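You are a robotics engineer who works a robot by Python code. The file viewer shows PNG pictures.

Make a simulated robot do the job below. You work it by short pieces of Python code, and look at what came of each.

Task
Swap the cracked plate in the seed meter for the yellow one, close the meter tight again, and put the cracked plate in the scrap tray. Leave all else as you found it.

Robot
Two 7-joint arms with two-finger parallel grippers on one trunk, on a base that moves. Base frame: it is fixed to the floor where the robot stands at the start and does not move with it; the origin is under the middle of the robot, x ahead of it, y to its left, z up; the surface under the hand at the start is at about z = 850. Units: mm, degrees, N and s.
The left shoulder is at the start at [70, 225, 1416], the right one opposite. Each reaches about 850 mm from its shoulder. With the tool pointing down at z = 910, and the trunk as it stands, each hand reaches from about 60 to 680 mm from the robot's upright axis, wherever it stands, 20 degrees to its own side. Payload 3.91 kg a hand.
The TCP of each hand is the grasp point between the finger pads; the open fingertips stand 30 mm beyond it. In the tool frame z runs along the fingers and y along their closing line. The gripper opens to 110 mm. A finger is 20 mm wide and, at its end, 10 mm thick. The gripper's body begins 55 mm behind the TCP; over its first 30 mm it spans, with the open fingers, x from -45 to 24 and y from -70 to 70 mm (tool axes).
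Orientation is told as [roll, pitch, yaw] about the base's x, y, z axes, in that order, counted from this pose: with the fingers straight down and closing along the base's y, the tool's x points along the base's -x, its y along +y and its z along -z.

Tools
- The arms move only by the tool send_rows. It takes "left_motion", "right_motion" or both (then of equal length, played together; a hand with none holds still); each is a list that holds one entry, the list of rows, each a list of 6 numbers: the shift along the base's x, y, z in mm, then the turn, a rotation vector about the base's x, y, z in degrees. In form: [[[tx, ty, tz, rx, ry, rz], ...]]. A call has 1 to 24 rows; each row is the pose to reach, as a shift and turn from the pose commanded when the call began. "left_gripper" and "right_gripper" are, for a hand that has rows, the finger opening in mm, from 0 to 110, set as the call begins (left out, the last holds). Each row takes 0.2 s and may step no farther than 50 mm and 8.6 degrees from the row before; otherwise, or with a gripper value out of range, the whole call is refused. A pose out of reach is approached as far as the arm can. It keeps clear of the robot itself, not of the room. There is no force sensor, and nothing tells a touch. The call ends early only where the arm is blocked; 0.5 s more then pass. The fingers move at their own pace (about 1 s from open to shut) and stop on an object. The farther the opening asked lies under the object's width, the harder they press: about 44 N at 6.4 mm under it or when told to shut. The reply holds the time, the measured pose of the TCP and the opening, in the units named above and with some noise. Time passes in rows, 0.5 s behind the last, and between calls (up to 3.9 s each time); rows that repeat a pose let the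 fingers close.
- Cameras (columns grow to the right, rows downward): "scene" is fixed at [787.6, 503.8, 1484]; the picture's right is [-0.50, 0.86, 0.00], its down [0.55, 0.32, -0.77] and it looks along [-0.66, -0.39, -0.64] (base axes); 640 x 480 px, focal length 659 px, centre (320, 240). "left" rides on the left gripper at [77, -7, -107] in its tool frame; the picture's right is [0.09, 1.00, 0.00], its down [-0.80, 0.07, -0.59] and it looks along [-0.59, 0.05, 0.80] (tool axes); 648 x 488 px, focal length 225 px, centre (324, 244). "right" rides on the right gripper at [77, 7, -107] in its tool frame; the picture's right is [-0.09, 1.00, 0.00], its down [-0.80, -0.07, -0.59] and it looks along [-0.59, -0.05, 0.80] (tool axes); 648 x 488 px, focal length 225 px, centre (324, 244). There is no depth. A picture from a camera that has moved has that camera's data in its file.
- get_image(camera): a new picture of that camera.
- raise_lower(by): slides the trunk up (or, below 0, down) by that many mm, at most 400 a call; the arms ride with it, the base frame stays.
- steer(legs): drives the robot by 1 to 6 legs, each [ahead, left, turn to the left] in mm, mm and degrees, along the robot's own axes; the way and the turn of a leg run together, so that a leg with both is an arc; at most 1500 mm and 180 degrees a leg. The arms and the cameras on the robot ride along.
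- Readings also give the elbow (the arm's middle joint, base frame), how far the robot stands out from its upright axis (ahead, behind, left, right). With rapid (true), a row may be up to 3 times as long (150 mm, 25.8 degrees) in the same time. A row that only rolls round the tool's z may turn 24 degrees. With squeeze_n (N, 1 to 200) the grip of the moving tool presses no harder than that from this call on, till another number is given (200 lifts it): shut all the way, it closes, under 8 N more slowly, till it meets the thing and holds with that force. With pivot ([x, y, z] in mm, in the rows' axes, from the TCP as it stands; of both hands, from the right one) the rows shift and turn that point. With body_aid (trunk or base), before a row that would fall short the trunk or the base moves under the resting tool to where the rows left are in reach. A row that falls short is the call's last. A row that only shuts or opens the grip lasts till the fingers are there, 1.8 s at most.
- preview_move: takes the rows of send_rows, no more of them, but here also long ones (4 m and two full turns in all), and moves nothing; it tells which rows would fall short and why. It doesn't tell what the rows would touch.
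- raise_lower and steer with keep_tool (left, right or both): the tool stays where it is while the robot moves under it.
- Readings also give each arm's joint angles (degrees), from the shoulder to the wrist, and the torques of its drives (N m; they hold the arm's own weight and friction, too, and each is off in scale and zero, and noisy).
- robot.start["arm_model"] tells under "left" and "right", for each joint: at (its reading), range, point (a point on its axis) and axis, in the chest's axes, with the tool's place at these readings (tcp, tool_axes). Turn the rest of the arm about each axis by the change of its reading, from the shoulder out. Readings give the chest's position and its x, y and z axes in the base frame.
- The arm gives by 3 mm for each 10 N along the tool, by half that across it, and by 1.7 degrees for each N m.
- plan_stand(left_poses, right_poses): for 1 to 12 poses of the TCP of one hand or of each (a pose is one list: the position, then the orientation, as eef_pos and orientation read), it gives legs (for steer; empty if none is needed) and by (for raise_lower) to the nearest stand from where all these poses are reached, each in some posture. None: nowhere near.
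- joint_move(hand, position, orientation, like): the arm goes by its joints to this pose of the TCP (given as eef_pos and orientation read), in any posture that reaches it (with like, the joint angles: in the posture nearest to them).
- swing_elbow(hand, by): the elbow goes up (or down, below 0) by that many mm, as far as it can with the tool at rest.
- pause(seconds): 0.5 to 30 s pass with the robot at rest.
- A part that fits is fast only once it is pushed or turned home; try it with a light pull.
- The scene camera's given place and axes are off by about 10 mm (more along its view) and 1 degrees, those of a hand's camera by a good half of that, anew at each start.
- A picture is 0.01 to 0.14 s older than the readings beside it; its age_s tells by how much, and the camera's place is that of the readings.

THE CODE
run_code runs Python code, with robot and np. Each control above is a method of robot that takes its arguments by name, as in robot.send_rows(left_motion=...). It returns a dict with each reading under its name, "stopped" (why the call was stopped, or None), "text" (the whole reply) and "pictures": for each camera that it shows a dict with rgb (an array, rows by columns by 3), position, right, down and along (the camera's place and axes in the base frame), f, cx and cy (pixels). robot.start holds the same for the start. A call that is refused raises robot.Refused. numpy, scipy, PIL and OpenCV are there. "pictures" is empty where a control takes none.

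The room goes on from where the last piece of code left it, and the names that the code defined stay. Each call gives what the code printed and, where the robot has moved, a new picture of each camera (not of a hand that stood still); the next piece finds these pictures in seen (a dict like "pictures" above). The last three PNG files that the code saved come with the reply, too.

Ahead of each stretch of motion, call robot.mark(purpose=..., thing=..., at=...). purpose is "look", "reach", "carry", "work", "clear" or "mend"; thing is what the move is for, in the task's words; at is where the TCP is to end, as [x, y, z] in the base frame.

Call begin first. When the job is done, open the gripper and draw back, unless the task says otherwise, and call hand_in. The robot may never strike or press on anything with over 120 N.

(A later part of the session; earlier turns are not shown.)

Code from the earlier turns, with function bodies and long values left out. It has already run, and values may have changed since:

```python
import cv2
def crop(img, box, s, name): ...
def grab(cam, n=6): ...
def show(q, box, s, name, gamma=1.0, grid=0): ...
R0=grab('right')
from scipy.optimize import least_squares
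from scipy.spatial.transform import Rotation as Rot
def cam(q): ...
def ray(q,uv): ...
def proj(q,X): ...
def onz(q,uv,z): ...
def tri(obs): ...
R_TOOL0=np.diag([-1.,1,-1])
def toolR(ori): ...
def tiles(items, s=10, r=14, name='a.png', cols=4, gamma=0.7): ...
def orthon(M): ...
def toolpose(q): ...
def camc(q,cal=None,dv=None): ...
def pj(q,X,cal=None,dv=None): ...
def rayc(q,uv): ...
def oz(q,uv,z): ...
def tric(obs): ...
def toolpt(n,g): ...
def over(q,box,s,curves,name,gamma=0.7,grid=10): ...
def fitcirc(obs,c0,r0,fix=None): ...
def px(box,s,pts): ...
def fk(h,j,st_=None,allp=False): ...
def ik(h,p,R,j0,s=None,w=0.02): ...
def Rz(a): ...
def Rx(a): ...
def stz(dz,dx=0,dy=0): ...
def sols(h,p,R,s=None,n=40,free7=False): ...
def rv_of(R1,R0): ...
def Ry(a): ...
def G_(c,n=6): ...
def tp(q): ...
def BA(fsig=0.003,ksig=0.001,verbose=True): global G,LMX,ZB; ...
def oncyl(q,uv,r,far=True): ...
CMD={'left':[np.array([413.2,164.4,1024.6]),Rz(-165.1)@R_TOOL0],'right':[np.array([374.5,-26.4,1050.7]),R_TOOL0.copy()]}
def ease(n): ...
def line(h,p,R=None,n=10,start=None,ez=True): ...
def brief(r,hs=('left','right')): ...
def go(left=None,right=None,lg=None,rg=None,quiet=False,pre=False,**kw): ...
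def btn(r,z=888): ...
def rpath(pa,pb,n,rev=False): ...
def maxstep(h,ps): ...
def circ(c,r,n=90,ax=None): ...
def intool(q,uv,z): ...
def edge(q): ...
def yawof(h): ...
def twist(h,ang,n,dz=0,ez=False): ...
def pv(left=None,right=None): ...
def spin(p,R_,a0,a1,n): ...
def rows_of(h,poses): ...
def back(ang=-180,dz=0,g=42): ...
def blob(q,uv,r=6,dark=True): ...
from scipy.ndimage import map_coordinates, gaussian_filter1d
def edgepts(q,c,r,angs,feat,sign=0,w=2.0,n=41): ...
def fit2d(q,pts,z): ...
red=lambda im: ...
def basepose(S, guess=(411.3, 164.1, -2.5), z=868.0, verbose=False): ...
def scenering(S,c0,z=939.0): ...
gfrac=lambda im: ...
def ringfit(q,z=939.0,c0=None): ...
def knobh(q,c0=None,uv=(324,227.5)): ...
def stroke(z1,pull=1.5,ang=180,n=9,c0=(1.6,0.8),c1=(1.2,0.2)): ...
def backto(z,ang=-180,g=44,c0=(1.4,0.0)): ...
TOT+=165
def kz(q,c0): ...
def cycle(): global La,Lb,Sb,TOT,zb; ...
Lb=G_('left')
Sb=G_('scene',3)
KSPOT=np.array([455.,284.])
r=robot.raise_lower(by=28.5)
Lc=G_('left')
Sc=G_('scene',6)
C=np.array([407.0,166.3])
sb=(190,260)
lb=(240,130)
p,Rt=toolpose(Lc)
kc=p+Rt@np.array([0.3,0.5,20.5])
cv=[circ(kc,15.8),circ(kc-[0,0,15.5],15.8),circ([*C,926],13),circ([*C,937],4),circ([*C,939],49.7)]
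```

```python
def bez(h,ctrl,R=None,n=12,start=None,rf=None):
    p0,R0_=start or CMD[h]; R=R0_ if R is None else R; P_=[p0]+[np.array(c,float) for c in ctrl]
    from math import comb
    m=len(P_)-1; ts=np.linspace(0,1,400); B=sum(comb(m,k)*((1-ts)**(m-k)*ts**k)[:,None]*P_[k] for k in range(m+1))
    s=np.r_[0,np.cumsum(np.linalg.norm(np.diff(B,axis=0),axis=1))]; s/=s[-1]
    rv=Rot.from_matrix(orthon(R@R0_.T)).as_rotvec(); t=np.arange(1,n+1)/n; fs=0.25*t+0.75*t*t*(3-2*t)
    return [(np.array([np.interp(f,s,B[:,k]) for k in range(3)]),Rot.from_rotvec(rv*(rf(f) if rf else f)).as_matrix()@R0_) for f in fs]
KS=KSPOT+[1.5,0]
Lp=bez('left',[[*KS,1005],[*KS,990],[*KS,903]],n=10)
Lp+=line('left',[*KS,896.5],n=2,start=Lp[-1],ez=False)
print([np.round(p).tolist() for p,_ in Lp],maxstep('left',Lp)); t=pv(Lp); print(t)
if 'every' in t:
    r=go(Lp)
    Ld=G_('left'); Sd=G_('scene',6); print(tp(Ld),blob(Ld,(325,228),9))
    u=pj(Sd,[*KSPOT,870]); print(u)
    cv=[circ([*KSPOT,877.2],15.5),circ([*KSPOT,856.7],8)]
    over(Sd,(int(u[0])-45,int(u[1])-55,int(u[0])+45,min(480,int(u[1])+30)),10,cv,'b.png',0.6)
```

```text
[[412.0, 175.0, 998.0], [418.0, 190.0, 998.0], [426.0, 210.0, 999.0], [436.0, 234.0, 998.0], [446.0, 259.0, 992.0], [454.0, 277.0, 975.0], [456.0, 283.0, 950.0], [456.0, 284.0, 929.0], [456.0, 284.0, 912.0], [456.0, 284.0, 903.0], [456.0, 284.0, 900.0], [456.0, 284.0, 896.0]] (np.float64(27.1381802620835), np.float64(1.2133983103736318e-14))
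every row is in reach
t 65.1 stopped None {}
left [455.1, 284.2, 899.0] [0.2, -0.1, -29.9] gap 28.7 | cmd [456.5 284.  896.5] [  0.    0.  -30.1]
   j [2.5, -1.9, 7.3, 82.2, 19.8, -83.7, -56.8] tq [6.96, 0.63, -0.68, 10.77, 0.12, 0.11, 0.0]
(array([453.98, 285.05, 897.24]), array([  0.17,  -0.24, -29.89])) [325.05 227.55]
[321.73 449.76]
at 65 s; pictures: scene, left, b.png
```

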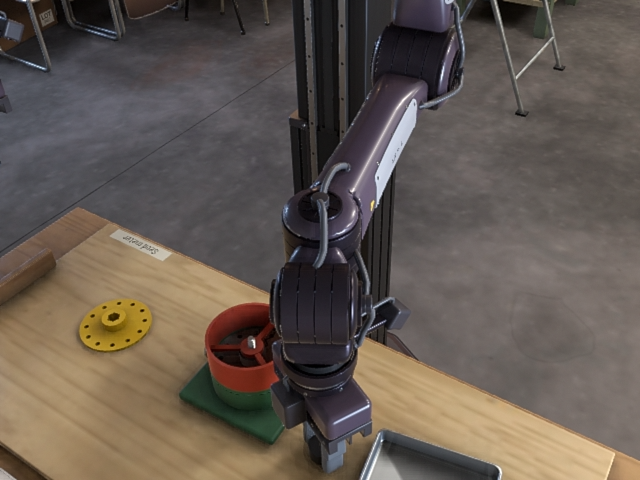

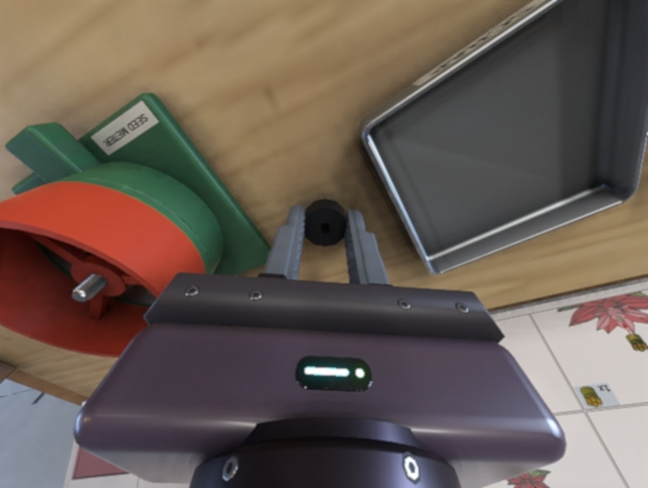

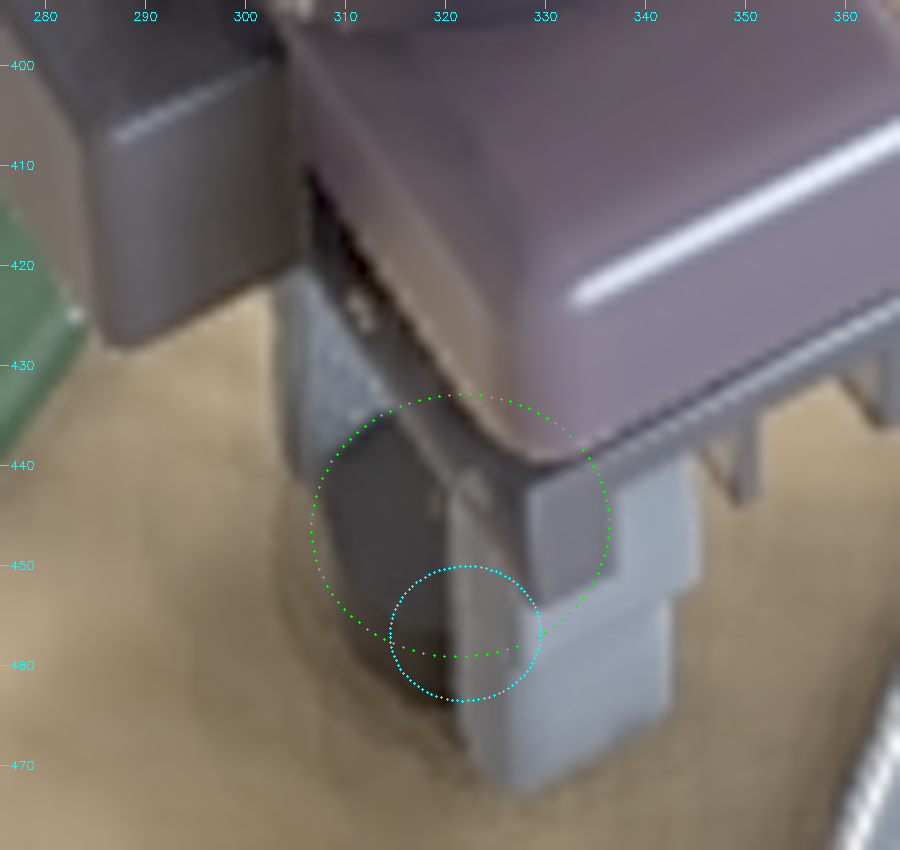

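```python
r=go(line('left',CMD['left'][0]+[0,0,-3],n=2))
Le=G_('left'); Se=G_('scene',6); print(tp(Le),blob(Le,(325,228),9))
def shift(a,b,box):
    x0,y0,x1,y1=box; A=a['rgb'].mean(2).astype(np.float32);B=b['rgb'].mean(2).astype(np.float32)
    yy,xx=np.mgrid[y0:y1,x0:x1]; T=A[y0:y1,x0:x1]; T=(T-T.mean())/T.std()
    m=cv2.matchTemplate(B[max(0,y0-12):y1+12,x0-12:x1+12],A[y0:y1,x0:x1],cv2.TM_CCOEFF_NORMED); i=np.unravel_index(m.argmax(),m.shape)
    def res(d):
        W=map_coordinates(B,[yy+d[1],xx+d[0]],order=1,mode='nearest'); return ((W-W.mean())/W.std()-T).ravel()
    return least_squares(res,[i[1]-12+.01,i[0]-min(12,y0)+.01],diff_step=None).x
print(shift(Sd,Se,(318,440,350,476)), pj(Sd,[455,295,870])-pj(Sd,[455,295,871]))
print(shift(Sd,Se,(283,395,360,435)), pj(Sd,[470,284,955])-pj(Sd,[470,284,956]))
```

```text
t 65.7 stopped None {}
left [454.5, 285.0, 897.5] [0.3, -0.2, -29.8] gap 28.7 | cmd [456.5 284.  893.5] [  0.    0.  -30.1]
   j [2.6, -1.9, 7.4, 81.8, 19.7, -83.4, -56.8] tq [5.92, -0.31, -0.46, 8.82, -0.08, 0.06, -0.03]
(array([454.83, 286.  , 896.49]), array([  0.26,  -0.19, -29.84])) [325.06 227.53]
[-0.13  0.88] [0.02 0.54]
[-0.09  0.98] [0.04 0.63]
at 66 s; pictures: scene
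```

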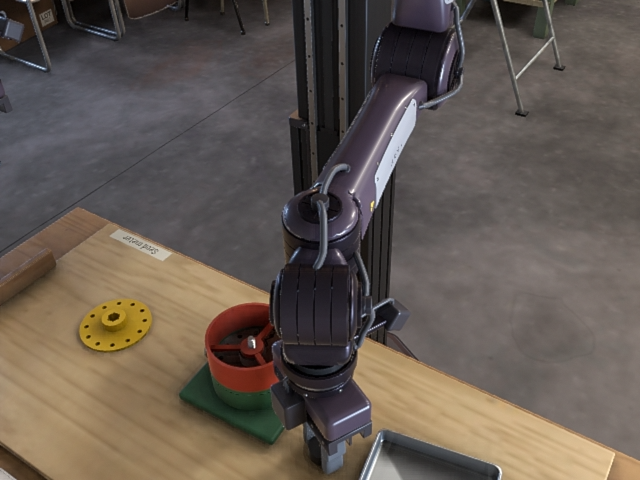

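```python
KGRIP=[CMD['left'][0].copy(),CMD['left'][1].copy()]
RR=Rz(-42)@R_TOOL0; RSPOT=np.array([345.,292.]); OFF=np.array([1.2,0.0])
p0,R0_=CMD['left']
A1=[(p0+[0,0,1.5],R0_)]*3+bez('left',[[p0[0],p0[1],950],[450,270,978]],n=5,start=(p0+[0,0,1.5],R0_))
A2=bez('left',[[*(C+OFF),995],[*(C+OFF),990],[*(C+OFF),975]],RR,n=7,start=A1[-1])
A2+=line('left',[*(C+OFF),949],n=4,start=A2[-1])
A3=line('left',[*(C+OFF),995],n=3,start=A2[-1])+line('left',[*RSPOT,995],Rz(-30)@R_TOOL0,n=3,start=(np.array([*(C+OFF),995]),RR))
A3.append((np.array([*RSPOT,903.]),A3[-1][1]))
print(pv(A1[3:]+A2+A3))
robot.mark(purpose="clear",thing="knob of the seed meter",at=A1[-1][0].tolist())
r=go(A1,lg=46)
Lf=G_('left',4); Sf=G_('scene',4)
robot.mark(purpose="reach",thing="red hopper ring of the seed meter",at=A2[-1][0].tolist())
r=go(A2,lg=110)
Lg=G_('left'); Sg=G_('scene',4)
x=ringfit(Lg,c0=C+[0.5,0]); p,Rt=toolpose(Lg); print(x,tp(Lg),Rt.T@(np.array([*x[0][:2],939])-p))
over(Lg,(210,130,440,310),5,[],'a.png',0.5)
over(Sg,(290,410,360,480),10,[],'b.png',0.6)
```

```text
every row is in reach
t 67.8 stopped None {}
left [447.6, 271.2, 979.5] [0.0, 0.1, -29.8] gap 45.6 | cmd [450. 270. 978.] [  0.    0.  -30.1]
   j [0.1, 3.0, 0.7, 97.3, 22.0, -97.9, -52.3] tq [6.96, 0.47, 0.75, 10.08, -0.07, 0.03, -0.1]
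t 70.2 stopped None {}
left [405.4, 166.1, 948.9] [-0.4, 0.0, -41.7] gap 110.0 | cmd [408.2 166.3 949. ] [  0.   0. -42.]
   j [-6.9, 2.9, -15.7, 100.1, 24.7, -92.8, -50.4] tq [4.76, -1.45, 0.27, 10.85, 0.0, 0.15, -0.05]
(array([408.6 , 167.56,  46.23]), np.float64(0.0560519524617078), 45) (array([405.56, 167.12, 950.06]), array([ -0.25,  -0.06, -41.65])) [-1.97  2.39 11.05]
at 70 s; pictures: scene, left, a.png, b.png
```

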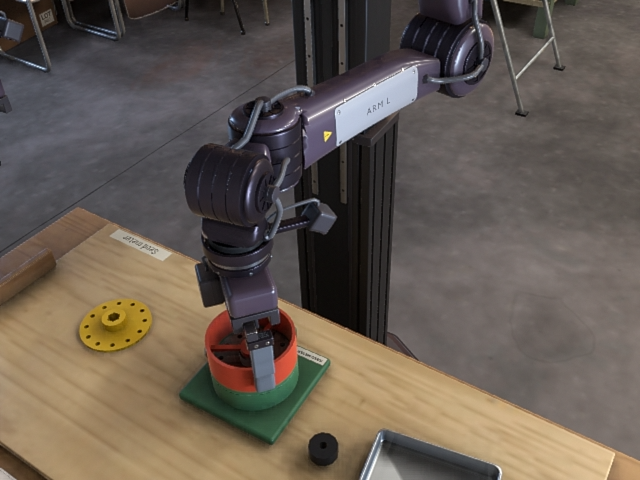

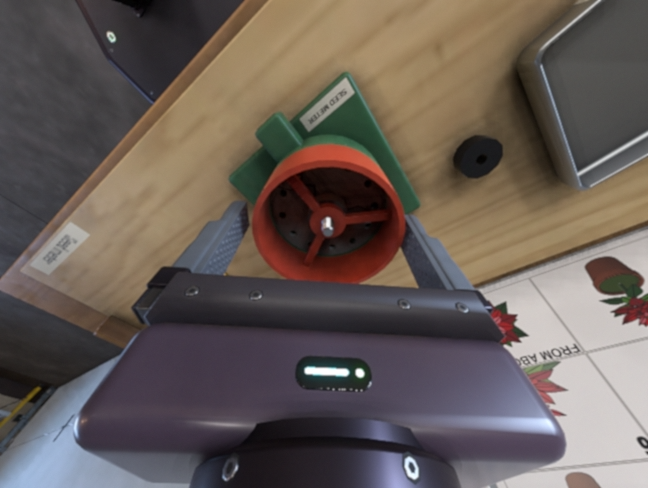

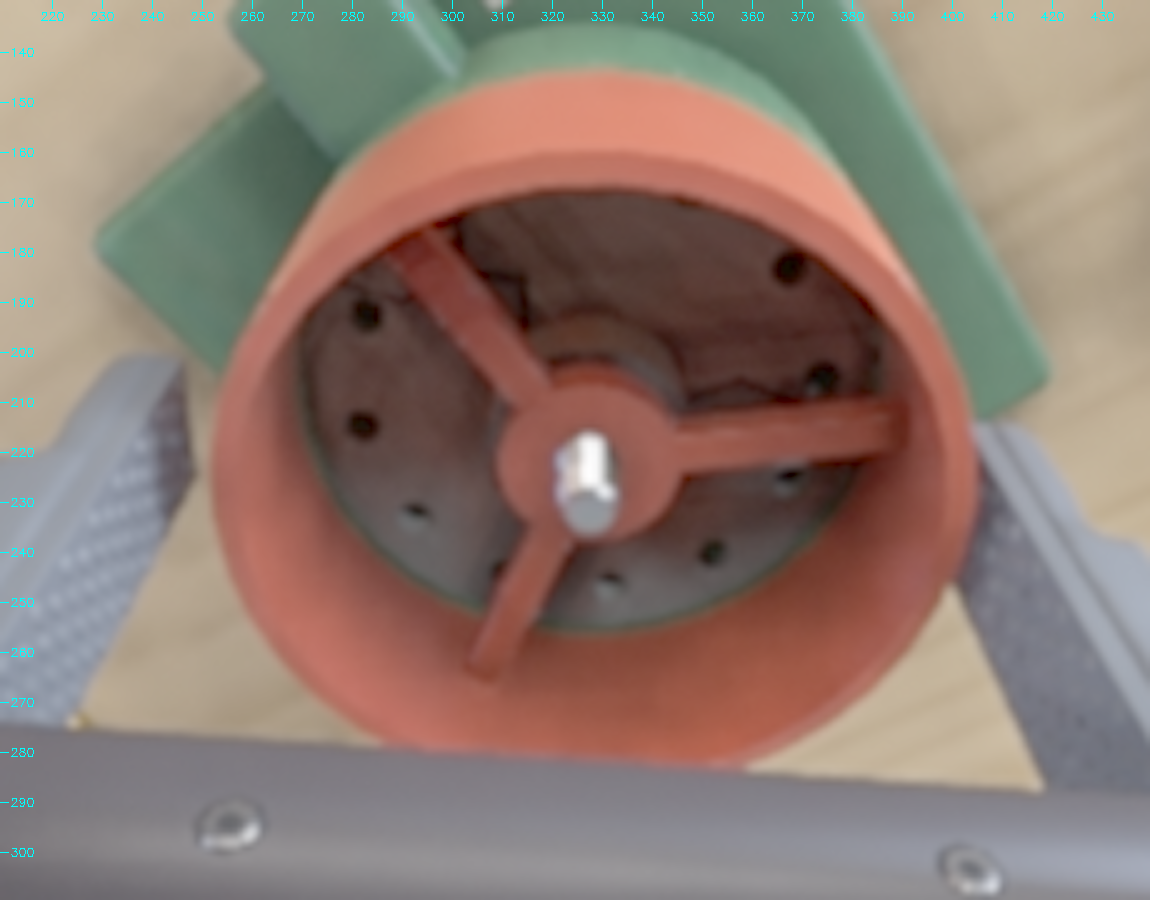

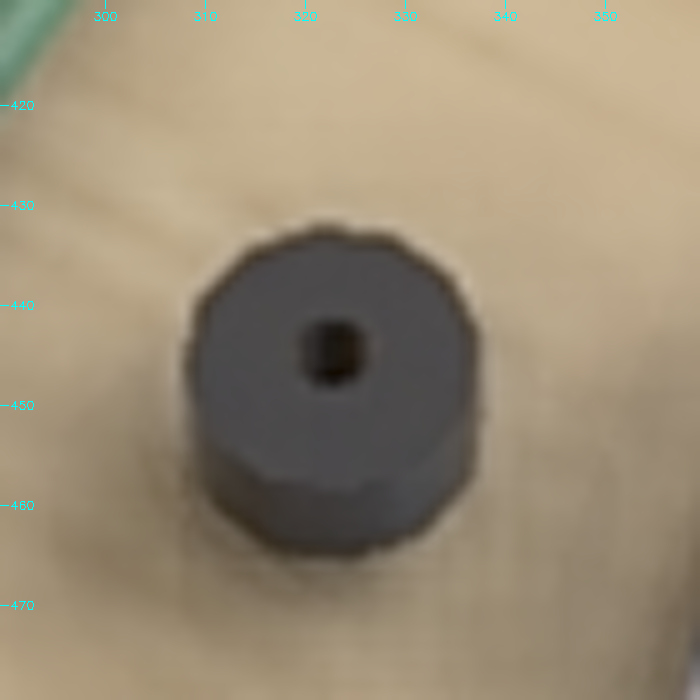

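```python
p0,R0_=CMD['left']; pg=p0+[2.8,0.4,0]
robot.mark(purpose="carry",thing="red hopper ring of the seed meter",at=[*RSPOT,904])
r=go([(pg,R0_)]*5+line('left',pg+[0,0,10],n=3,start=(pg,R0_)),lg=0)
RGRIP=[pg.copy(),R0_.copy()]
Lh=G_('left'); Sh=G_('scene',4)
print(tp(Lh),shift(Sg,Sh,(180,385,215,415)),shift(Sg,Sh,(250,415,300,448)))
over(Lh,(210,130,440,310),5,[],'a.png',0.5)
over(Sh,(170,280,340,450),6,[],'b.png',0.6)
```

```text
t 72.0 stopped None {}
left [408.2, 166.3, 959.8] [0.0, 0.1, -41.7] gap 98.8 | cmd [411.  166.7 959. ] [  0.   0. -42.]
   j [-6.0, 3.8, -16.4, 100.9, 24.7, -94.4, -49.6] tq [5.07, -1.34, 0.35, 10.43, 0.07, 0.14, -0.06]
(array([408.46, 166.44, 959.07]), array([  0.  ,   0.09, -41.78])) [0.02 0.03] [0.02 0.01]
at 72 s; pictures: scene, left, a.png, b.png
```

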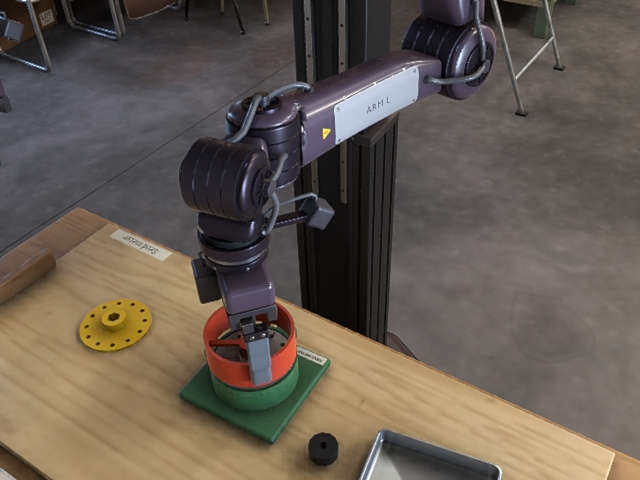

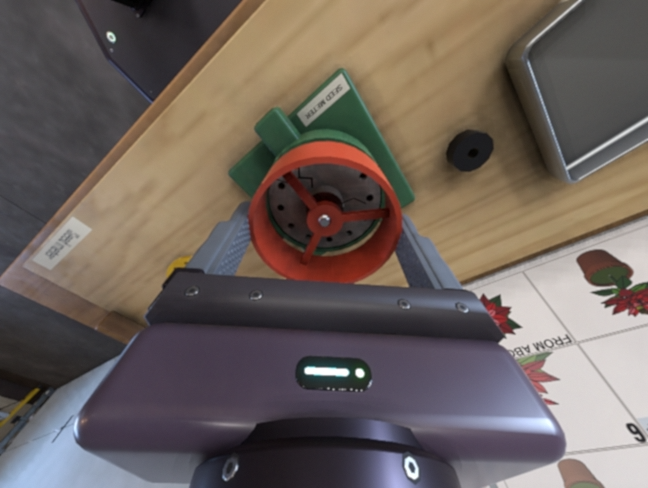

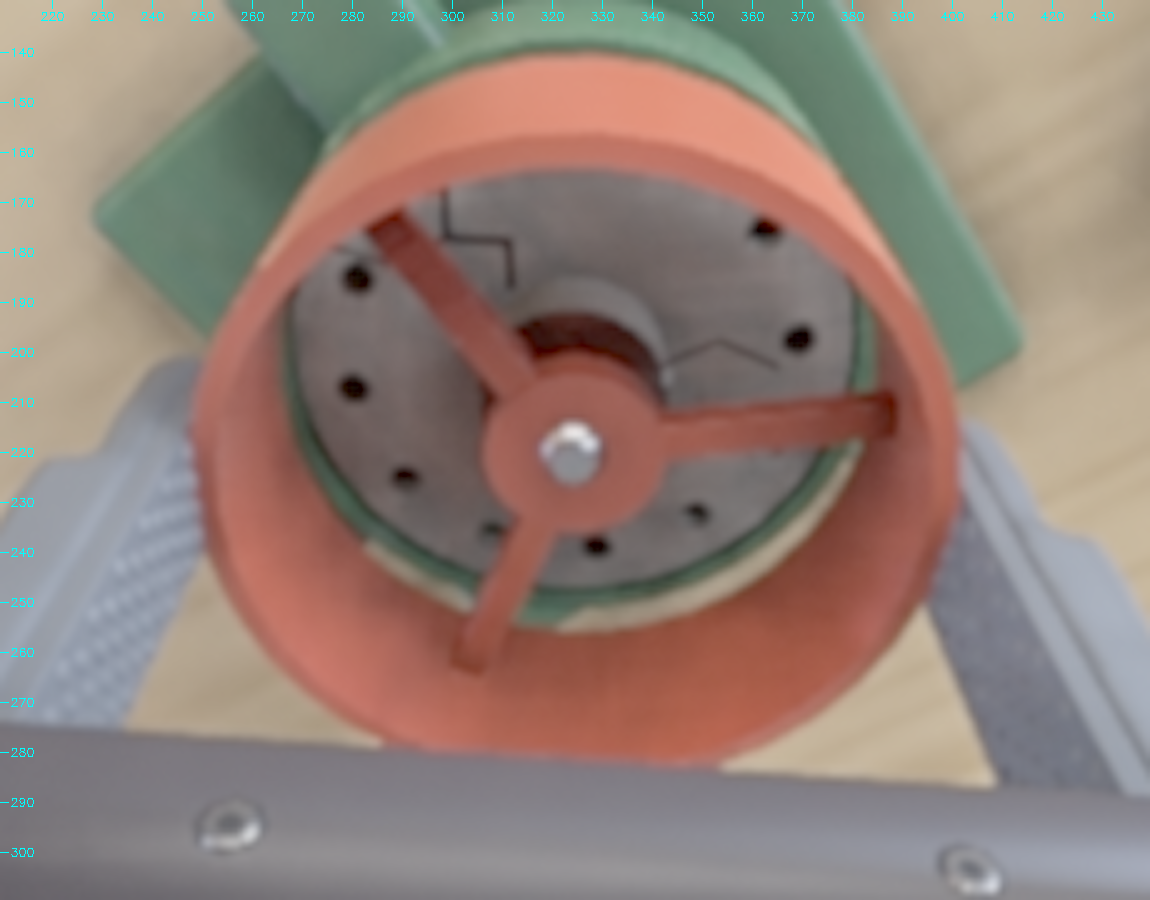

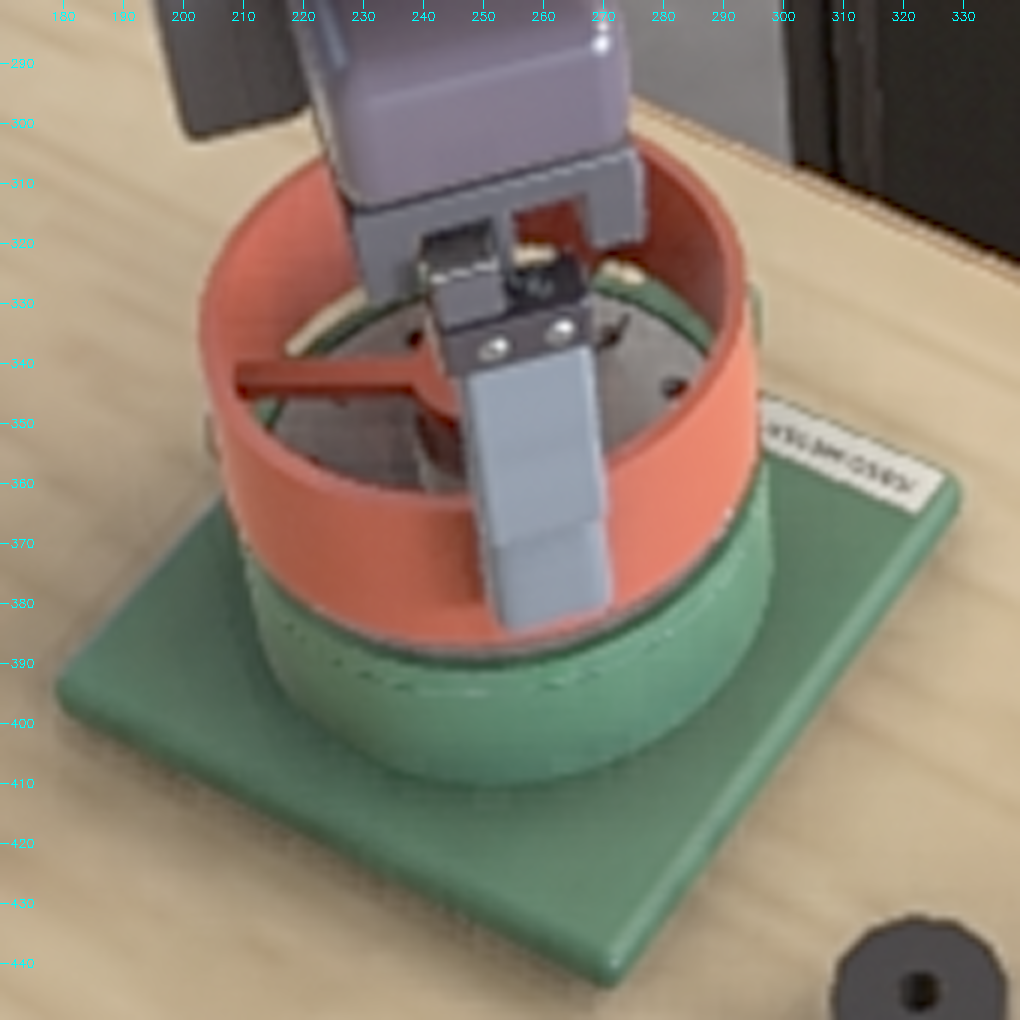

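```python
RS=np.array([348.,294.]); R30=Rz(-30)@R_TOOL0
p0,R0_=CMD['left']
Lp=line('left',p0+[0,0,28],n=3,ez=False)
Lp+=bez('left',[p0+[0,0,50],[*RS,1010],[*RS,985],[*RS,912]],R30,n=10,start=Lp[-1])
Lp+=line('left',[*RS,902.5],n=3,start=Lp[-1],ez=False)
print([(np.round(p).tolist(),round(np.linalg.norm(p[:2]-C))) for p,_ in Lp],maxstep('left',Lp)); t=pv(Lp); print(t)
if 'every' in t:
    r=go(Lp)
    Li=G_('left'); Si=G_('scene',6); print(tp(Li))
    over(Si,(190,280,320,420),8,[],'b.png',0.6)
```

```text
[([411.0, 167.0, 968.0], 4), ([411.0, 167.0, 978.0], 4), ([411.0, 167.0, 987.0], 4), ([408.0, 172.0, 994.0], 6), ([401.0, 187.0, 999.0], 21), ([391.0, 207.0, 1001.0], 43), ([379.0, 230.0, 1001.0], 70), ([367.0, 255.0, 996.0], 97), ([356.0, 278.0, 983.0], 122), ([350.0, 290.0, 961.0], 136), ([348.0, 294.0, 939.0], 140), ([348.0, 294.0, 922.0], 141), ([348.0, 294.0, 912.0], 141), ([348.0, 294.0, 909.0], 141), ([348.0, 294.0, 906.0], 141), ([348.0, 294.0, 902.0], 141)] (np.float64(28.19398018900161), np.float64(1.6319999999999808))
every row is in reach
t 75.5 stopped None {}
left [346.6, 294.1, 904.3] [-0.2, 0.2, -30.1] gap 98.8 | cmd [348.  294.  902.5] [  0.   0. -30.]
   j [-16.2, -5.7, 10.2, 101.2, 23.2, -83.9, -64.6] tq [3.34, 0.12, -0.34, 10.92, -0.02, 0.1, -0.02]
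(array([345.18, 292.53, 904.44]), array([ -0.28,   0.1 , -30.15]))
at 76 s; pictures: scene, left, b.png
```

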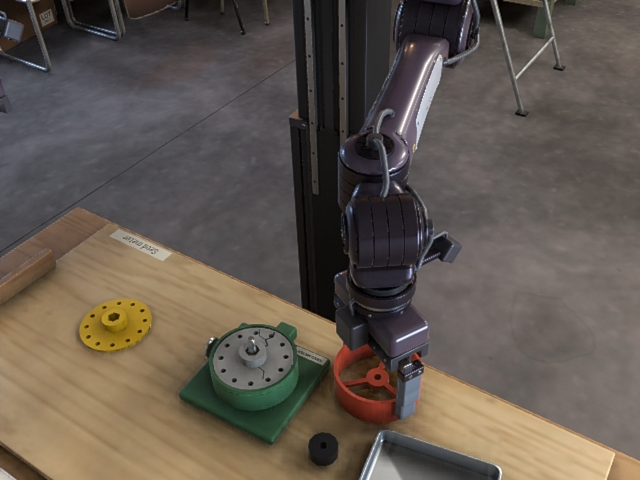

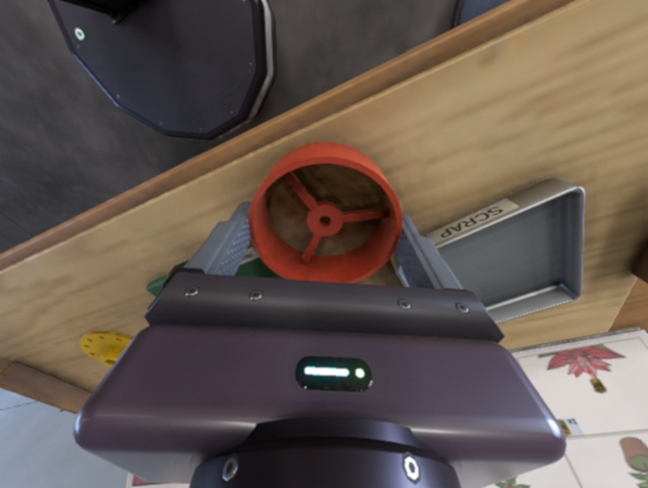

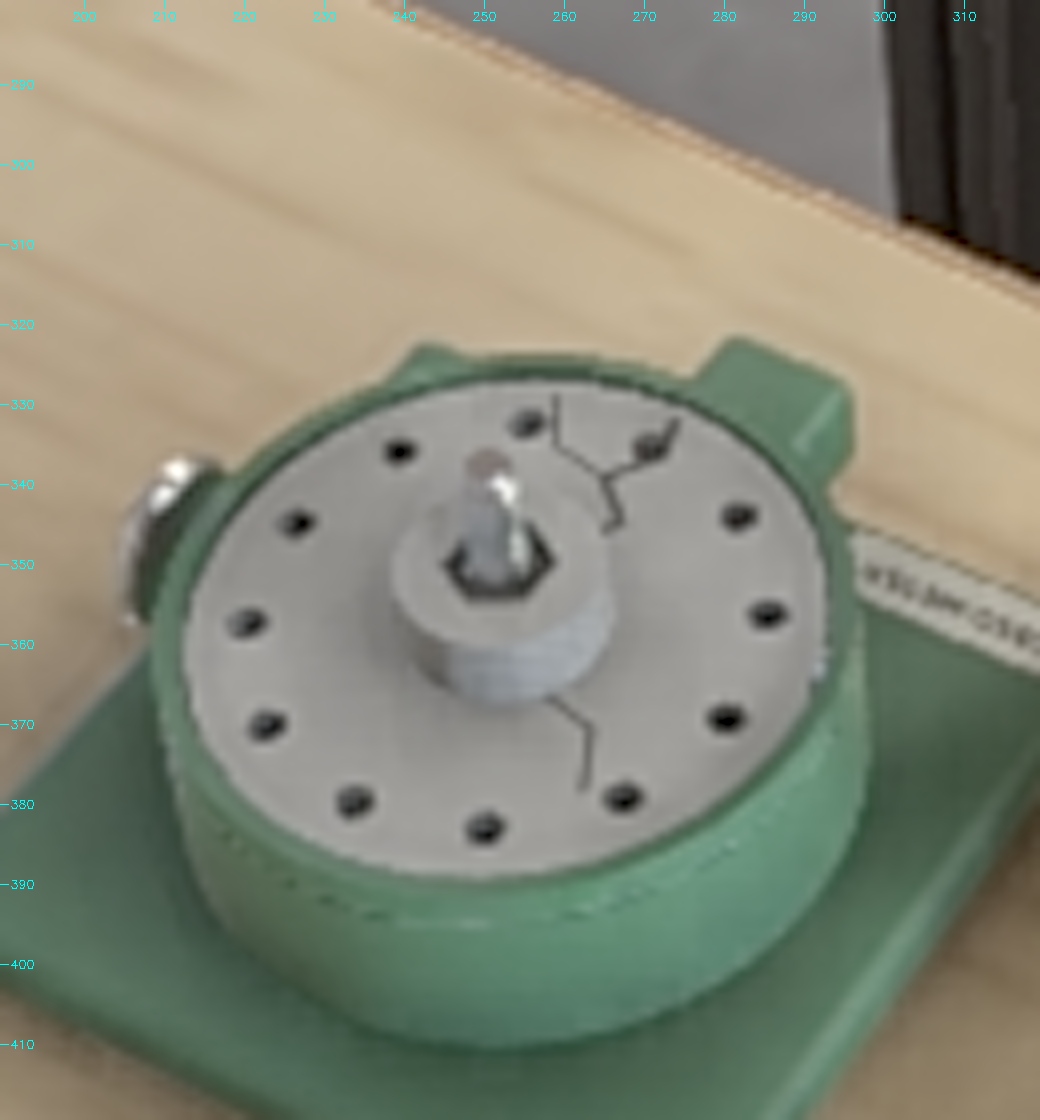

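```python
def holes(c,r,ph,z): 
    a=np.radians(ph+30*np.arange(12)); return np.stack([c[0]+r*np.cos(a),c[1]+r*np.sin(a),np.full(12,z)],1)
def findholes(q,c,r,ph,z,rad=4,idx=range(12),tol=2.5):
    out=[]
    for i in idx:
        u=pj(q,holes(c,r,ph,z)[i])
        if not(10<u[0]<q['rgb'].shape[1]-10 and 10<u[1]<q['rgb'].shape[0]-10): continue
        b=blob(q,u,rad)
        if np.linalg.norm(b-u)<tol: out.append((i,b))
    return out
def fitplate(obs,c,r,ph,z,fixr=None,fixz=None):
    def res(x):
        H=holes(x[:2],x[2],x[3],x[4]); e=[pj(q,H[i])-b for q,o in obs for i,b in o]
        return np.r_[np.ravel(e),[] if fixr is None else (x[2]-fixr)*30,[] if fixz is None else (x[4]-fixz)*30]
    s=least_squares(res,[c[0],c[1],r,ph,z],loss='soft_l1',f_scale=0.3); return s.x,np.median(np.abs(s.fun)),len(s.fun)//2
def hexa(c,R_,ph,z,n=8):
    V=holes(c,R_,ph,z)[::2]; return np.concatenate([np.linspace(V[i],V[(i+1)%6],n,endpoint=False) for i in range(6)])
X=oz(R0,(339.8,180.6),861.6); d=X[:2]-[421.1,-44.6]; ph=np.degrees(np.arctan2(d[1],d[0])); print(np.linalg.norm(d),ph)
oy=[(q,findholes(q,(421.1,-44.6),np.linalg.norm(d),ph,861.4)) for q in (R0,Si)]
YP=fitplate(oy,(421.1,-44.6),37,ph,861.4); print('yellow',YP)
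for o in oy: print(fitplate([o],(421.1,-44.6),37,ph,861.4,fixz=YP[0][4]))
X=oz(Si,(250.2,383),902); d=X[:2]-C; ph=np.degrees(np.arctan2(d[1],d[0])); print(np.linalg.norm(d),ph)
og=findholes(Si,C,np.linalg.norm(d),ph,902)
print('grey',fitplate([(Si,og)],C,37,ph,902,fixr=YP[0][2]),fitplate([(Si,og)],C,37,ph,902,fixz=902))
GP=fitplate([(Si,og)],C,37,ph,902,fixz=902)[0]
yp=YP[0]
over(R0,(295,172,330,207),28,[hexa(yp[:2],8.2,yp[3],873.2),hexa(yp[:2],8.2,yp[3]+30,873.2),circ([*yp[:2],873.2],15)],'a.png',0.7,5)
over(Si,(232,328,272,372),24,[hexa(GP[:2],8.2,GP[3],914),hexa(GP[:2],8.2,GP[3]+30,914),circ([*GP[:2],914],15)],'b.png',0.9,5)
```

```text
37.22157386998334 97.95522952145879
yellow (array([421.22, -44.5 ,  37.03,  97.44, 861.14]), np.float64(0.07335057681564905), 24)
(array([421.15, -44.4 ,  37.09,  97.55, 861.14]), np.float64(0.07224147871284003), 12)
(array([421.26, -44.58,  36.96,  97.35, 861.14]), np.float64(0.04690869711272683), 12)
37.458993568553176 30.325217077611885
grey (array([407.44, 166.9 ,  37.03,  30.08, 901.83]), np.float64(0.04997631390898505), 12) (array([407.55, 166.99,  37.02,  30.08, 902.  ]), np.float64(0.04997631612198461), 12)
at 76 s; pictures: a.png, b.png
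```

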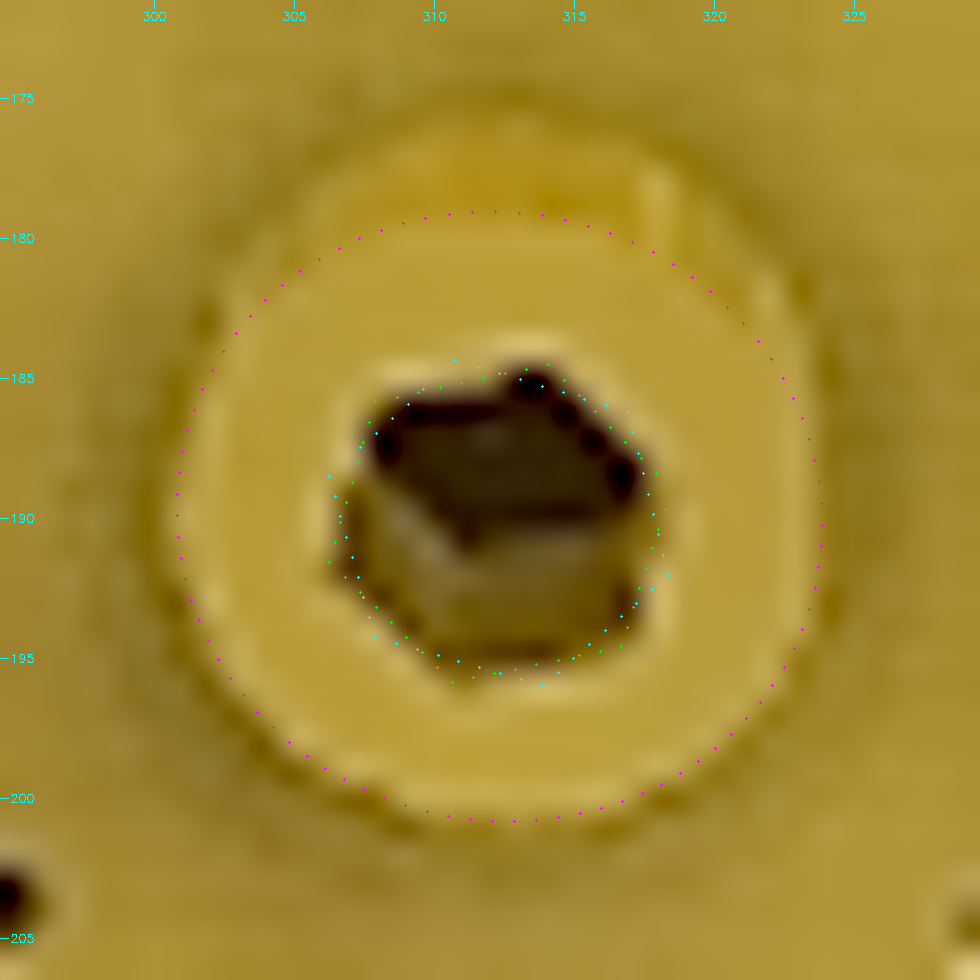

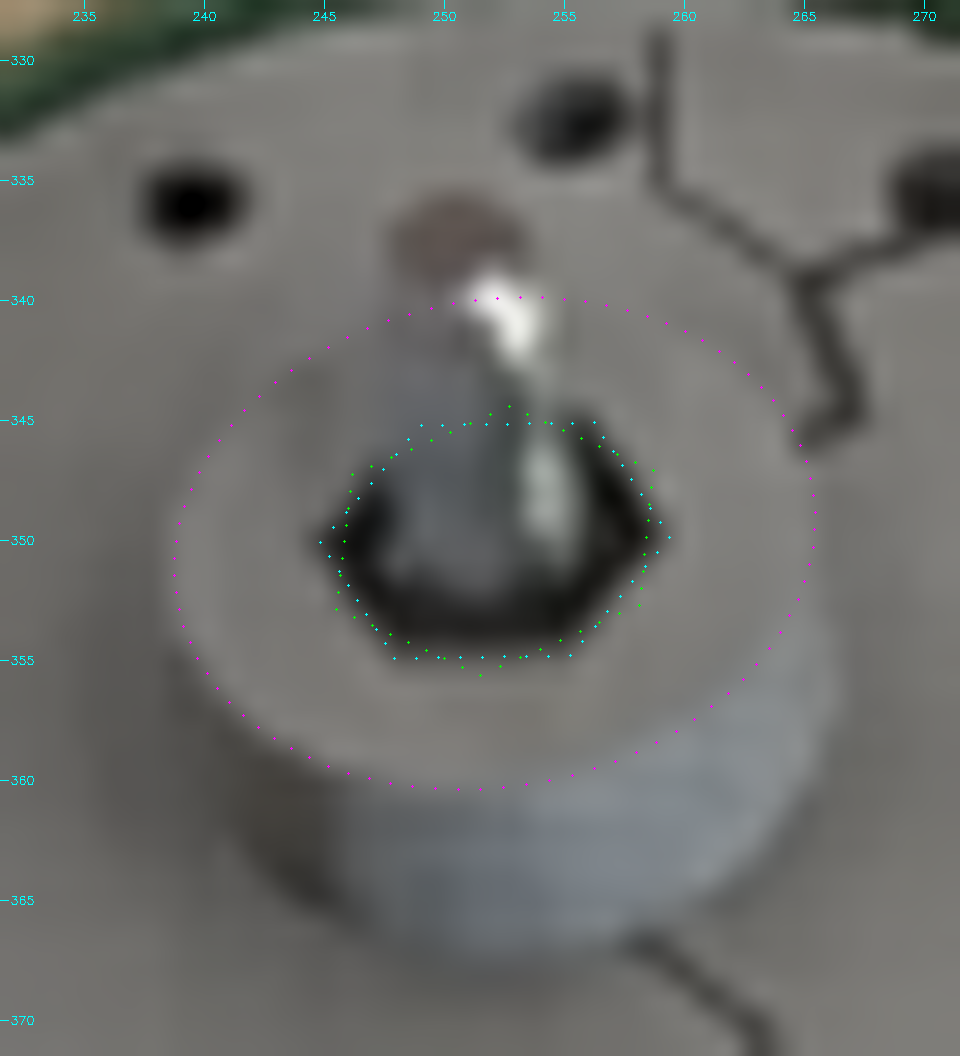

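```python
C=GP[:2].copy()
p0,R0_=CMD['left']; RPLACE=[p0.copy(),R0_.copy()]
A1=[(p0+[0,0,-0.8],R0_)]*3+line('left',p0+[0,0,52],n=4,start=(p0+[0,0,-0.8],R0_))
OFF=np.array([2.5,0.0])
A2=bez('left',[A1[-1][0]+[0,0,35],[*(C+OFF),1000],[*(C+OFF),965]],RR,n=8,start=A1[-1])
A2+=line('left',[*(C+OFF),933.5],n=4,start=A2[-1])
print([(np.round(p).tolist(),round(np.linalg.norm(p[:2]-C))) for p,_ in A2]); t=pv(A1+A2); print(t)
if 'every' in t:
    robot.mark(purpose="clear",thing="red hopper ring of the seed meter",at=A1[-1][0].tolist())
    r=go(A1,lg=110)
    Lj=G_('left',4)
    robot.mark(purpose="reach",thing="cracked plate",at=A2[-1][0].tolist())
    r=go(A2,lg=48)
    Lk=G_('left'); Sk=G_('scene',4)
    def plate_in_tool(q,c,ph,z,rad=5,tol=5,idx=range(12)):
        o=findholes(q,c,37.03,ph,z,rad=rad,tol=tol,idx=idx)
        for it in range(2):
            x,e,n=fitplate([(q,o)],c,37.03,ph,z,fixr=37.03)
            o=findholes(q,x[:2],37.03,x[3],x[4],rad=rad,tol=0.9,idx=idx)
        x,e,n=fitplate([(q,o)],x[:2],37.03,x[3],x[4],fixr=37.03)
        p,Rt=toolpose(q); return Rt.T@(np.array([x[0],x[1],x[4]])-p),x[3]-tp(q)[1][2],x,round(e,2),[i for i,_ in o]
    print(tp(Lk),plate_in_tool(Lk,C,0.08,902))
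    over(Lk,(230,130,420,290),6,[holes(C,37.03,0.08,902)],'a.png',0.7)
```

```text
[([350.0, 291.0, 964.0], 137), ([356.0, 277.0, 975.0], 121), ([367.0, 256.0, 982.0], 98), ([378.0, 232.0, 986.0], 71), ([390.0, 207.0, 986.0], 44), ([401.0, 185.0, 983.0], 20), ([408.0, 171.0, 974.0], 4), ([410.0, 167.0, 965.0], 2), ([410.0, 167.0, 959.0], 2), ([410.0, 167.0, 949.0], 2), ([410.0, 167.0, 940.0], 2), ([410.0, 167.0, 934.0], 2)]
every row is in reach
t 77.8 stopped None {}
left [344.7, 294.8, 955.6] [-0.2, 0.2, -30.1] gap 110.0 | cmd [348.  294.  954.5] [  0.   0. -30.]
   j [-18.1, -1.3, 7.1, 110.2, 24.5, -92.4, -61.7] tq [3.47, 0.39, 0.63, 10.11, -0.05, 0.06, -0.1]
t 80.7 stopped None {}
left [406.2, 165.9, 934.5] [-0.1, 0.2, -41.8] gap 47.5 | cmd [410.05 166.99 933.5 ] [  0.   0. -42.]
   j [-6.9, 2.0, -14.8, 97.4, 22.6, -90.2, -49.5] tq [4.79, -1.43, -0.12, 10.78, 0.03, 0.07, -0.03]
(array([405.13, 167.13, 934.19]), array([  0.02,   0.16, -41.97])) (array([-0.97,  2.07, 32.79]), np.float64(42.19077247405869), array([407.18, 168.08,  37.03,   0.22, 901.4 ]), np.float64(0.11), [0, 1, 2, 3, 4, 5, 6, 7, 9, 10, 11])
at 81 s; pictures: scene, left, a.png
```

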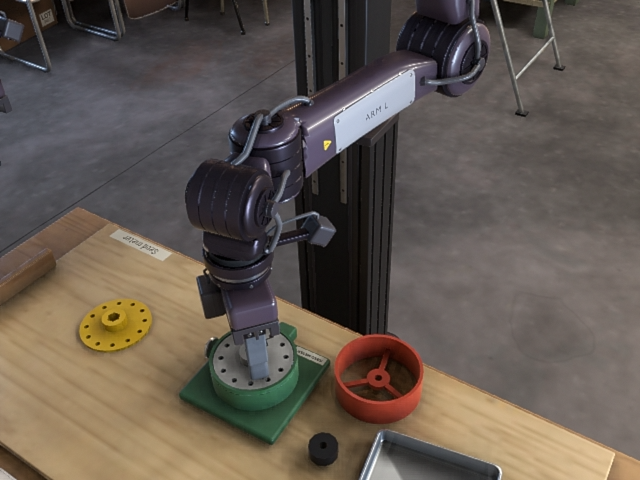

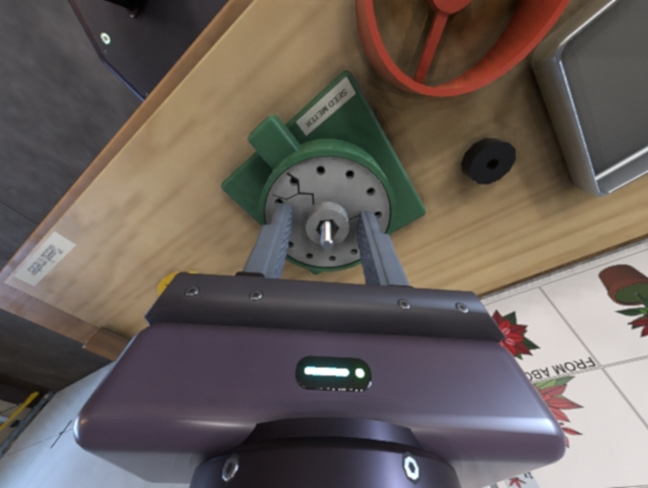

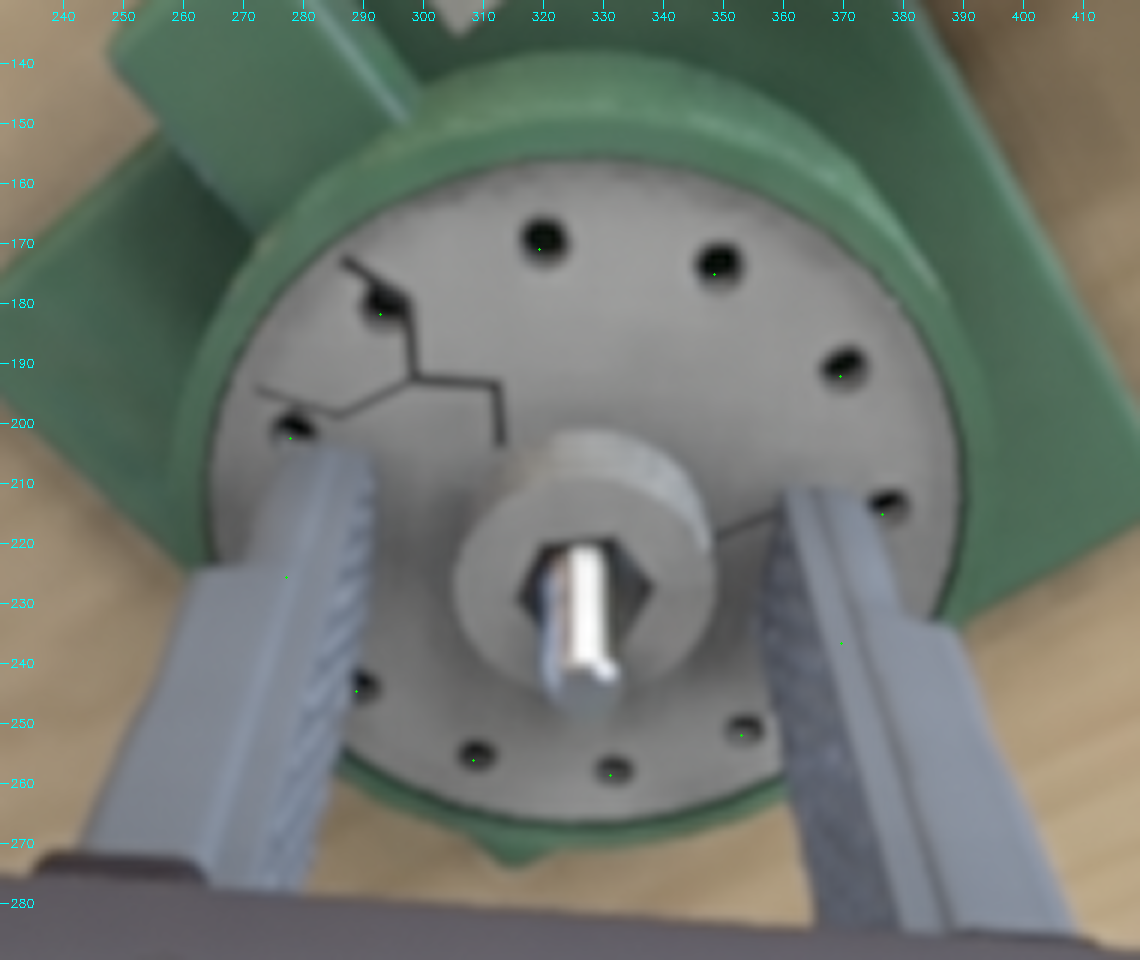

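```python
p0,R0_=CMD['left']; pg=p0+[1.8,0.5,-0.7]; TRAY=np.array([459.3,399.3])
robot.mark(purpose="carry",thing="cracked plate",at=[*TRAY,894])
r=go([(pg,R0_)]*5+line('left',pg+[0,0,16],n=4,start=(pg,R0_)),lg=0)
PGRIP=[pg.copy(),R0_.copy()]
Ll=G_('left'); Sl=G_('scene',4)
print(tp(Ll),shift(Sk,Sl,(180,385,215,415)),shift(Sk,Sl,(250,415,300,448)))
print(plate_in_tool(Ll,C,0.08,917))
over(Ll,(230,130,420,290),6,[],'a.png',0.7)
```

```text
t 82.9 stopped None {}
left [408.8, 167.4, 950.3] [-0.1, 0.1, -41.9] gap 27.9 | cmd [411.85 167.49 948.8 ] [  0.   0. -42.]
   j [-6.4, 2.8, -15.1, 99.6, 22.5, -92.7, -49.2] tq [5.01, -1.24, 0.43, 10.83, -0.04, -0.01, -0.08]
(array([408.98, 167.06, 950.24]), array([ -0.12,  -0.04, -41.91])) [0.05 0.04] [-0.02  0.  ]
(array([-0.3 ,  0.24, 33.06]), np.float64(42.026338913742954), array([409.34, 166.96,  37.03,   0.12, 917.18]), np.float64(0.1), [2, 3, 4, 5, 6, 7, 8, 10, 11])
at 83 s; pictures: scene, left, a.png
```

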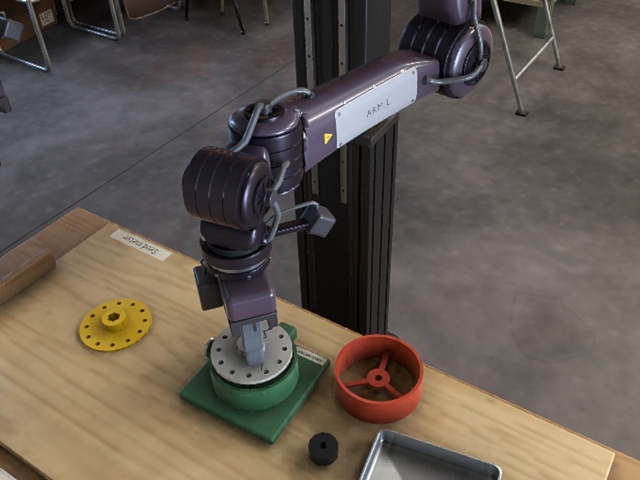

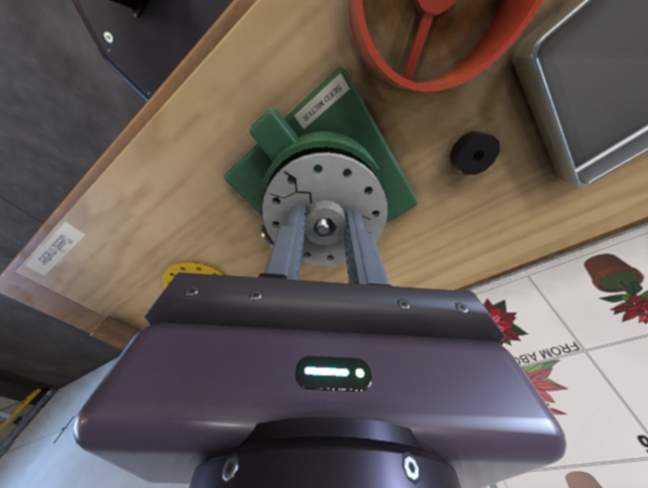

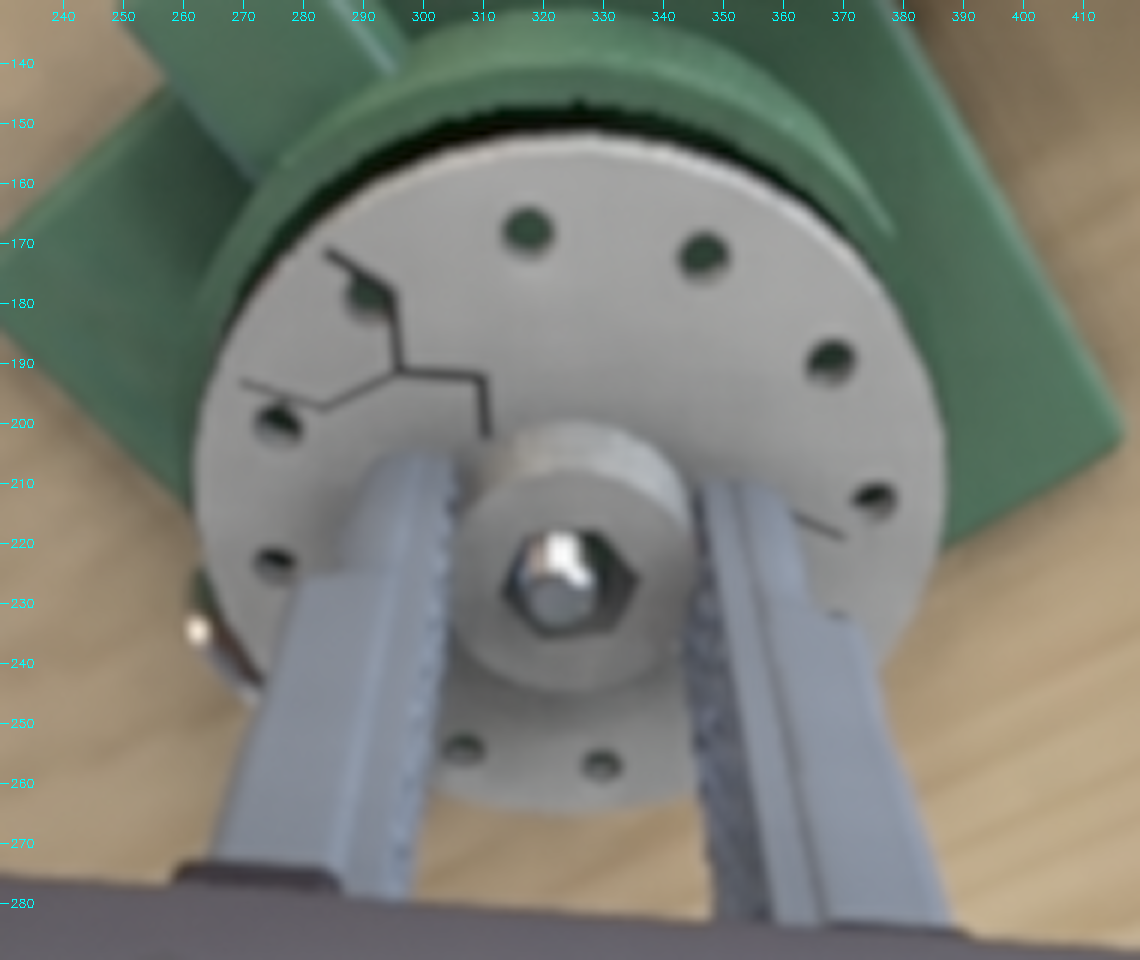

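```python
p0,R0_=CMD['left']; TS=TRAY+[2.0,0]
Lp=line('left',p0+[0,0,26],n=3,ez=False)
Lp+=bez('left',[p0+[0,0,55],[*TS,1005],[*TS,980],[*TS,904]],n=12,start=Lp[-1])
Lp+=line('left',[*TS,894.3],n=3,start=Lp[-1],ez=False)
print([(np.round(p).tolist(),round(np.linalg.norm(p[:2]-C))) for p,_ in Lp],maxstep('left',Lp)); t=pv(Lp); print(t)
if 'every' in t:
    r=go(Lp)
    Lm=G_('left'); Sm=G_('scene',8); print(tp(Lm))
    over(Sm,(200,310,305,400),10,[],'b.png',0.7)
```

```text
[([412.0, 167.0, 957.0], 4), ([412.0, 167.0, 966.0], 4), ([412.0, 167.0, 975.0], 4), ([413.0, 174.0, 982.0], 9), ([417.0, 191.0, 988.0], 26), ([422.0, 215.0, 992.0], 50), ([428.0, 244.0, 994.0], 79), ([435.0, 275.0, 995.0], 112), ([442.0, 308.0, 993.0], 145), ([449.0, 341.0, 987.0], 179), ([455.0, 371.0, 976.0], 209), ([460.0, 391.0, 956.0], 230), ([461.0, 398.0, 933.0], 237), ([461.0, 399.0, 915.0], 238), ([461.0, 399.0, 904.0], 238), ([461.0, 399.0, 901.0], 238), ([461.0, 399.0, 898.0], 238), ([461.0, 399.0, 894.0], 238)] (np.float64(33.960049149101806), np.float64(1.4797439870962394e-14))
every row is in reach
t 86.7 stopped None {}
left [459.6, 400.4, 897.7] [0.0, 0.1, -41.9] gap 27.9 | cmd [461.3 399.3 894.3] [  0.   0. -42.]
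   j [9.6, 2.4, 23.6, 73.4, 12.7, -82.9, -78.2] tq [6.82, 2.42, -0.29, 8.24, -0.04, 0.22, -0.05]
(array([459.1 , 401.06, 897.86]), array([ -0.03,  -0.05, -41.92]))
at 87 s; pictures: scene, left, b.png
```

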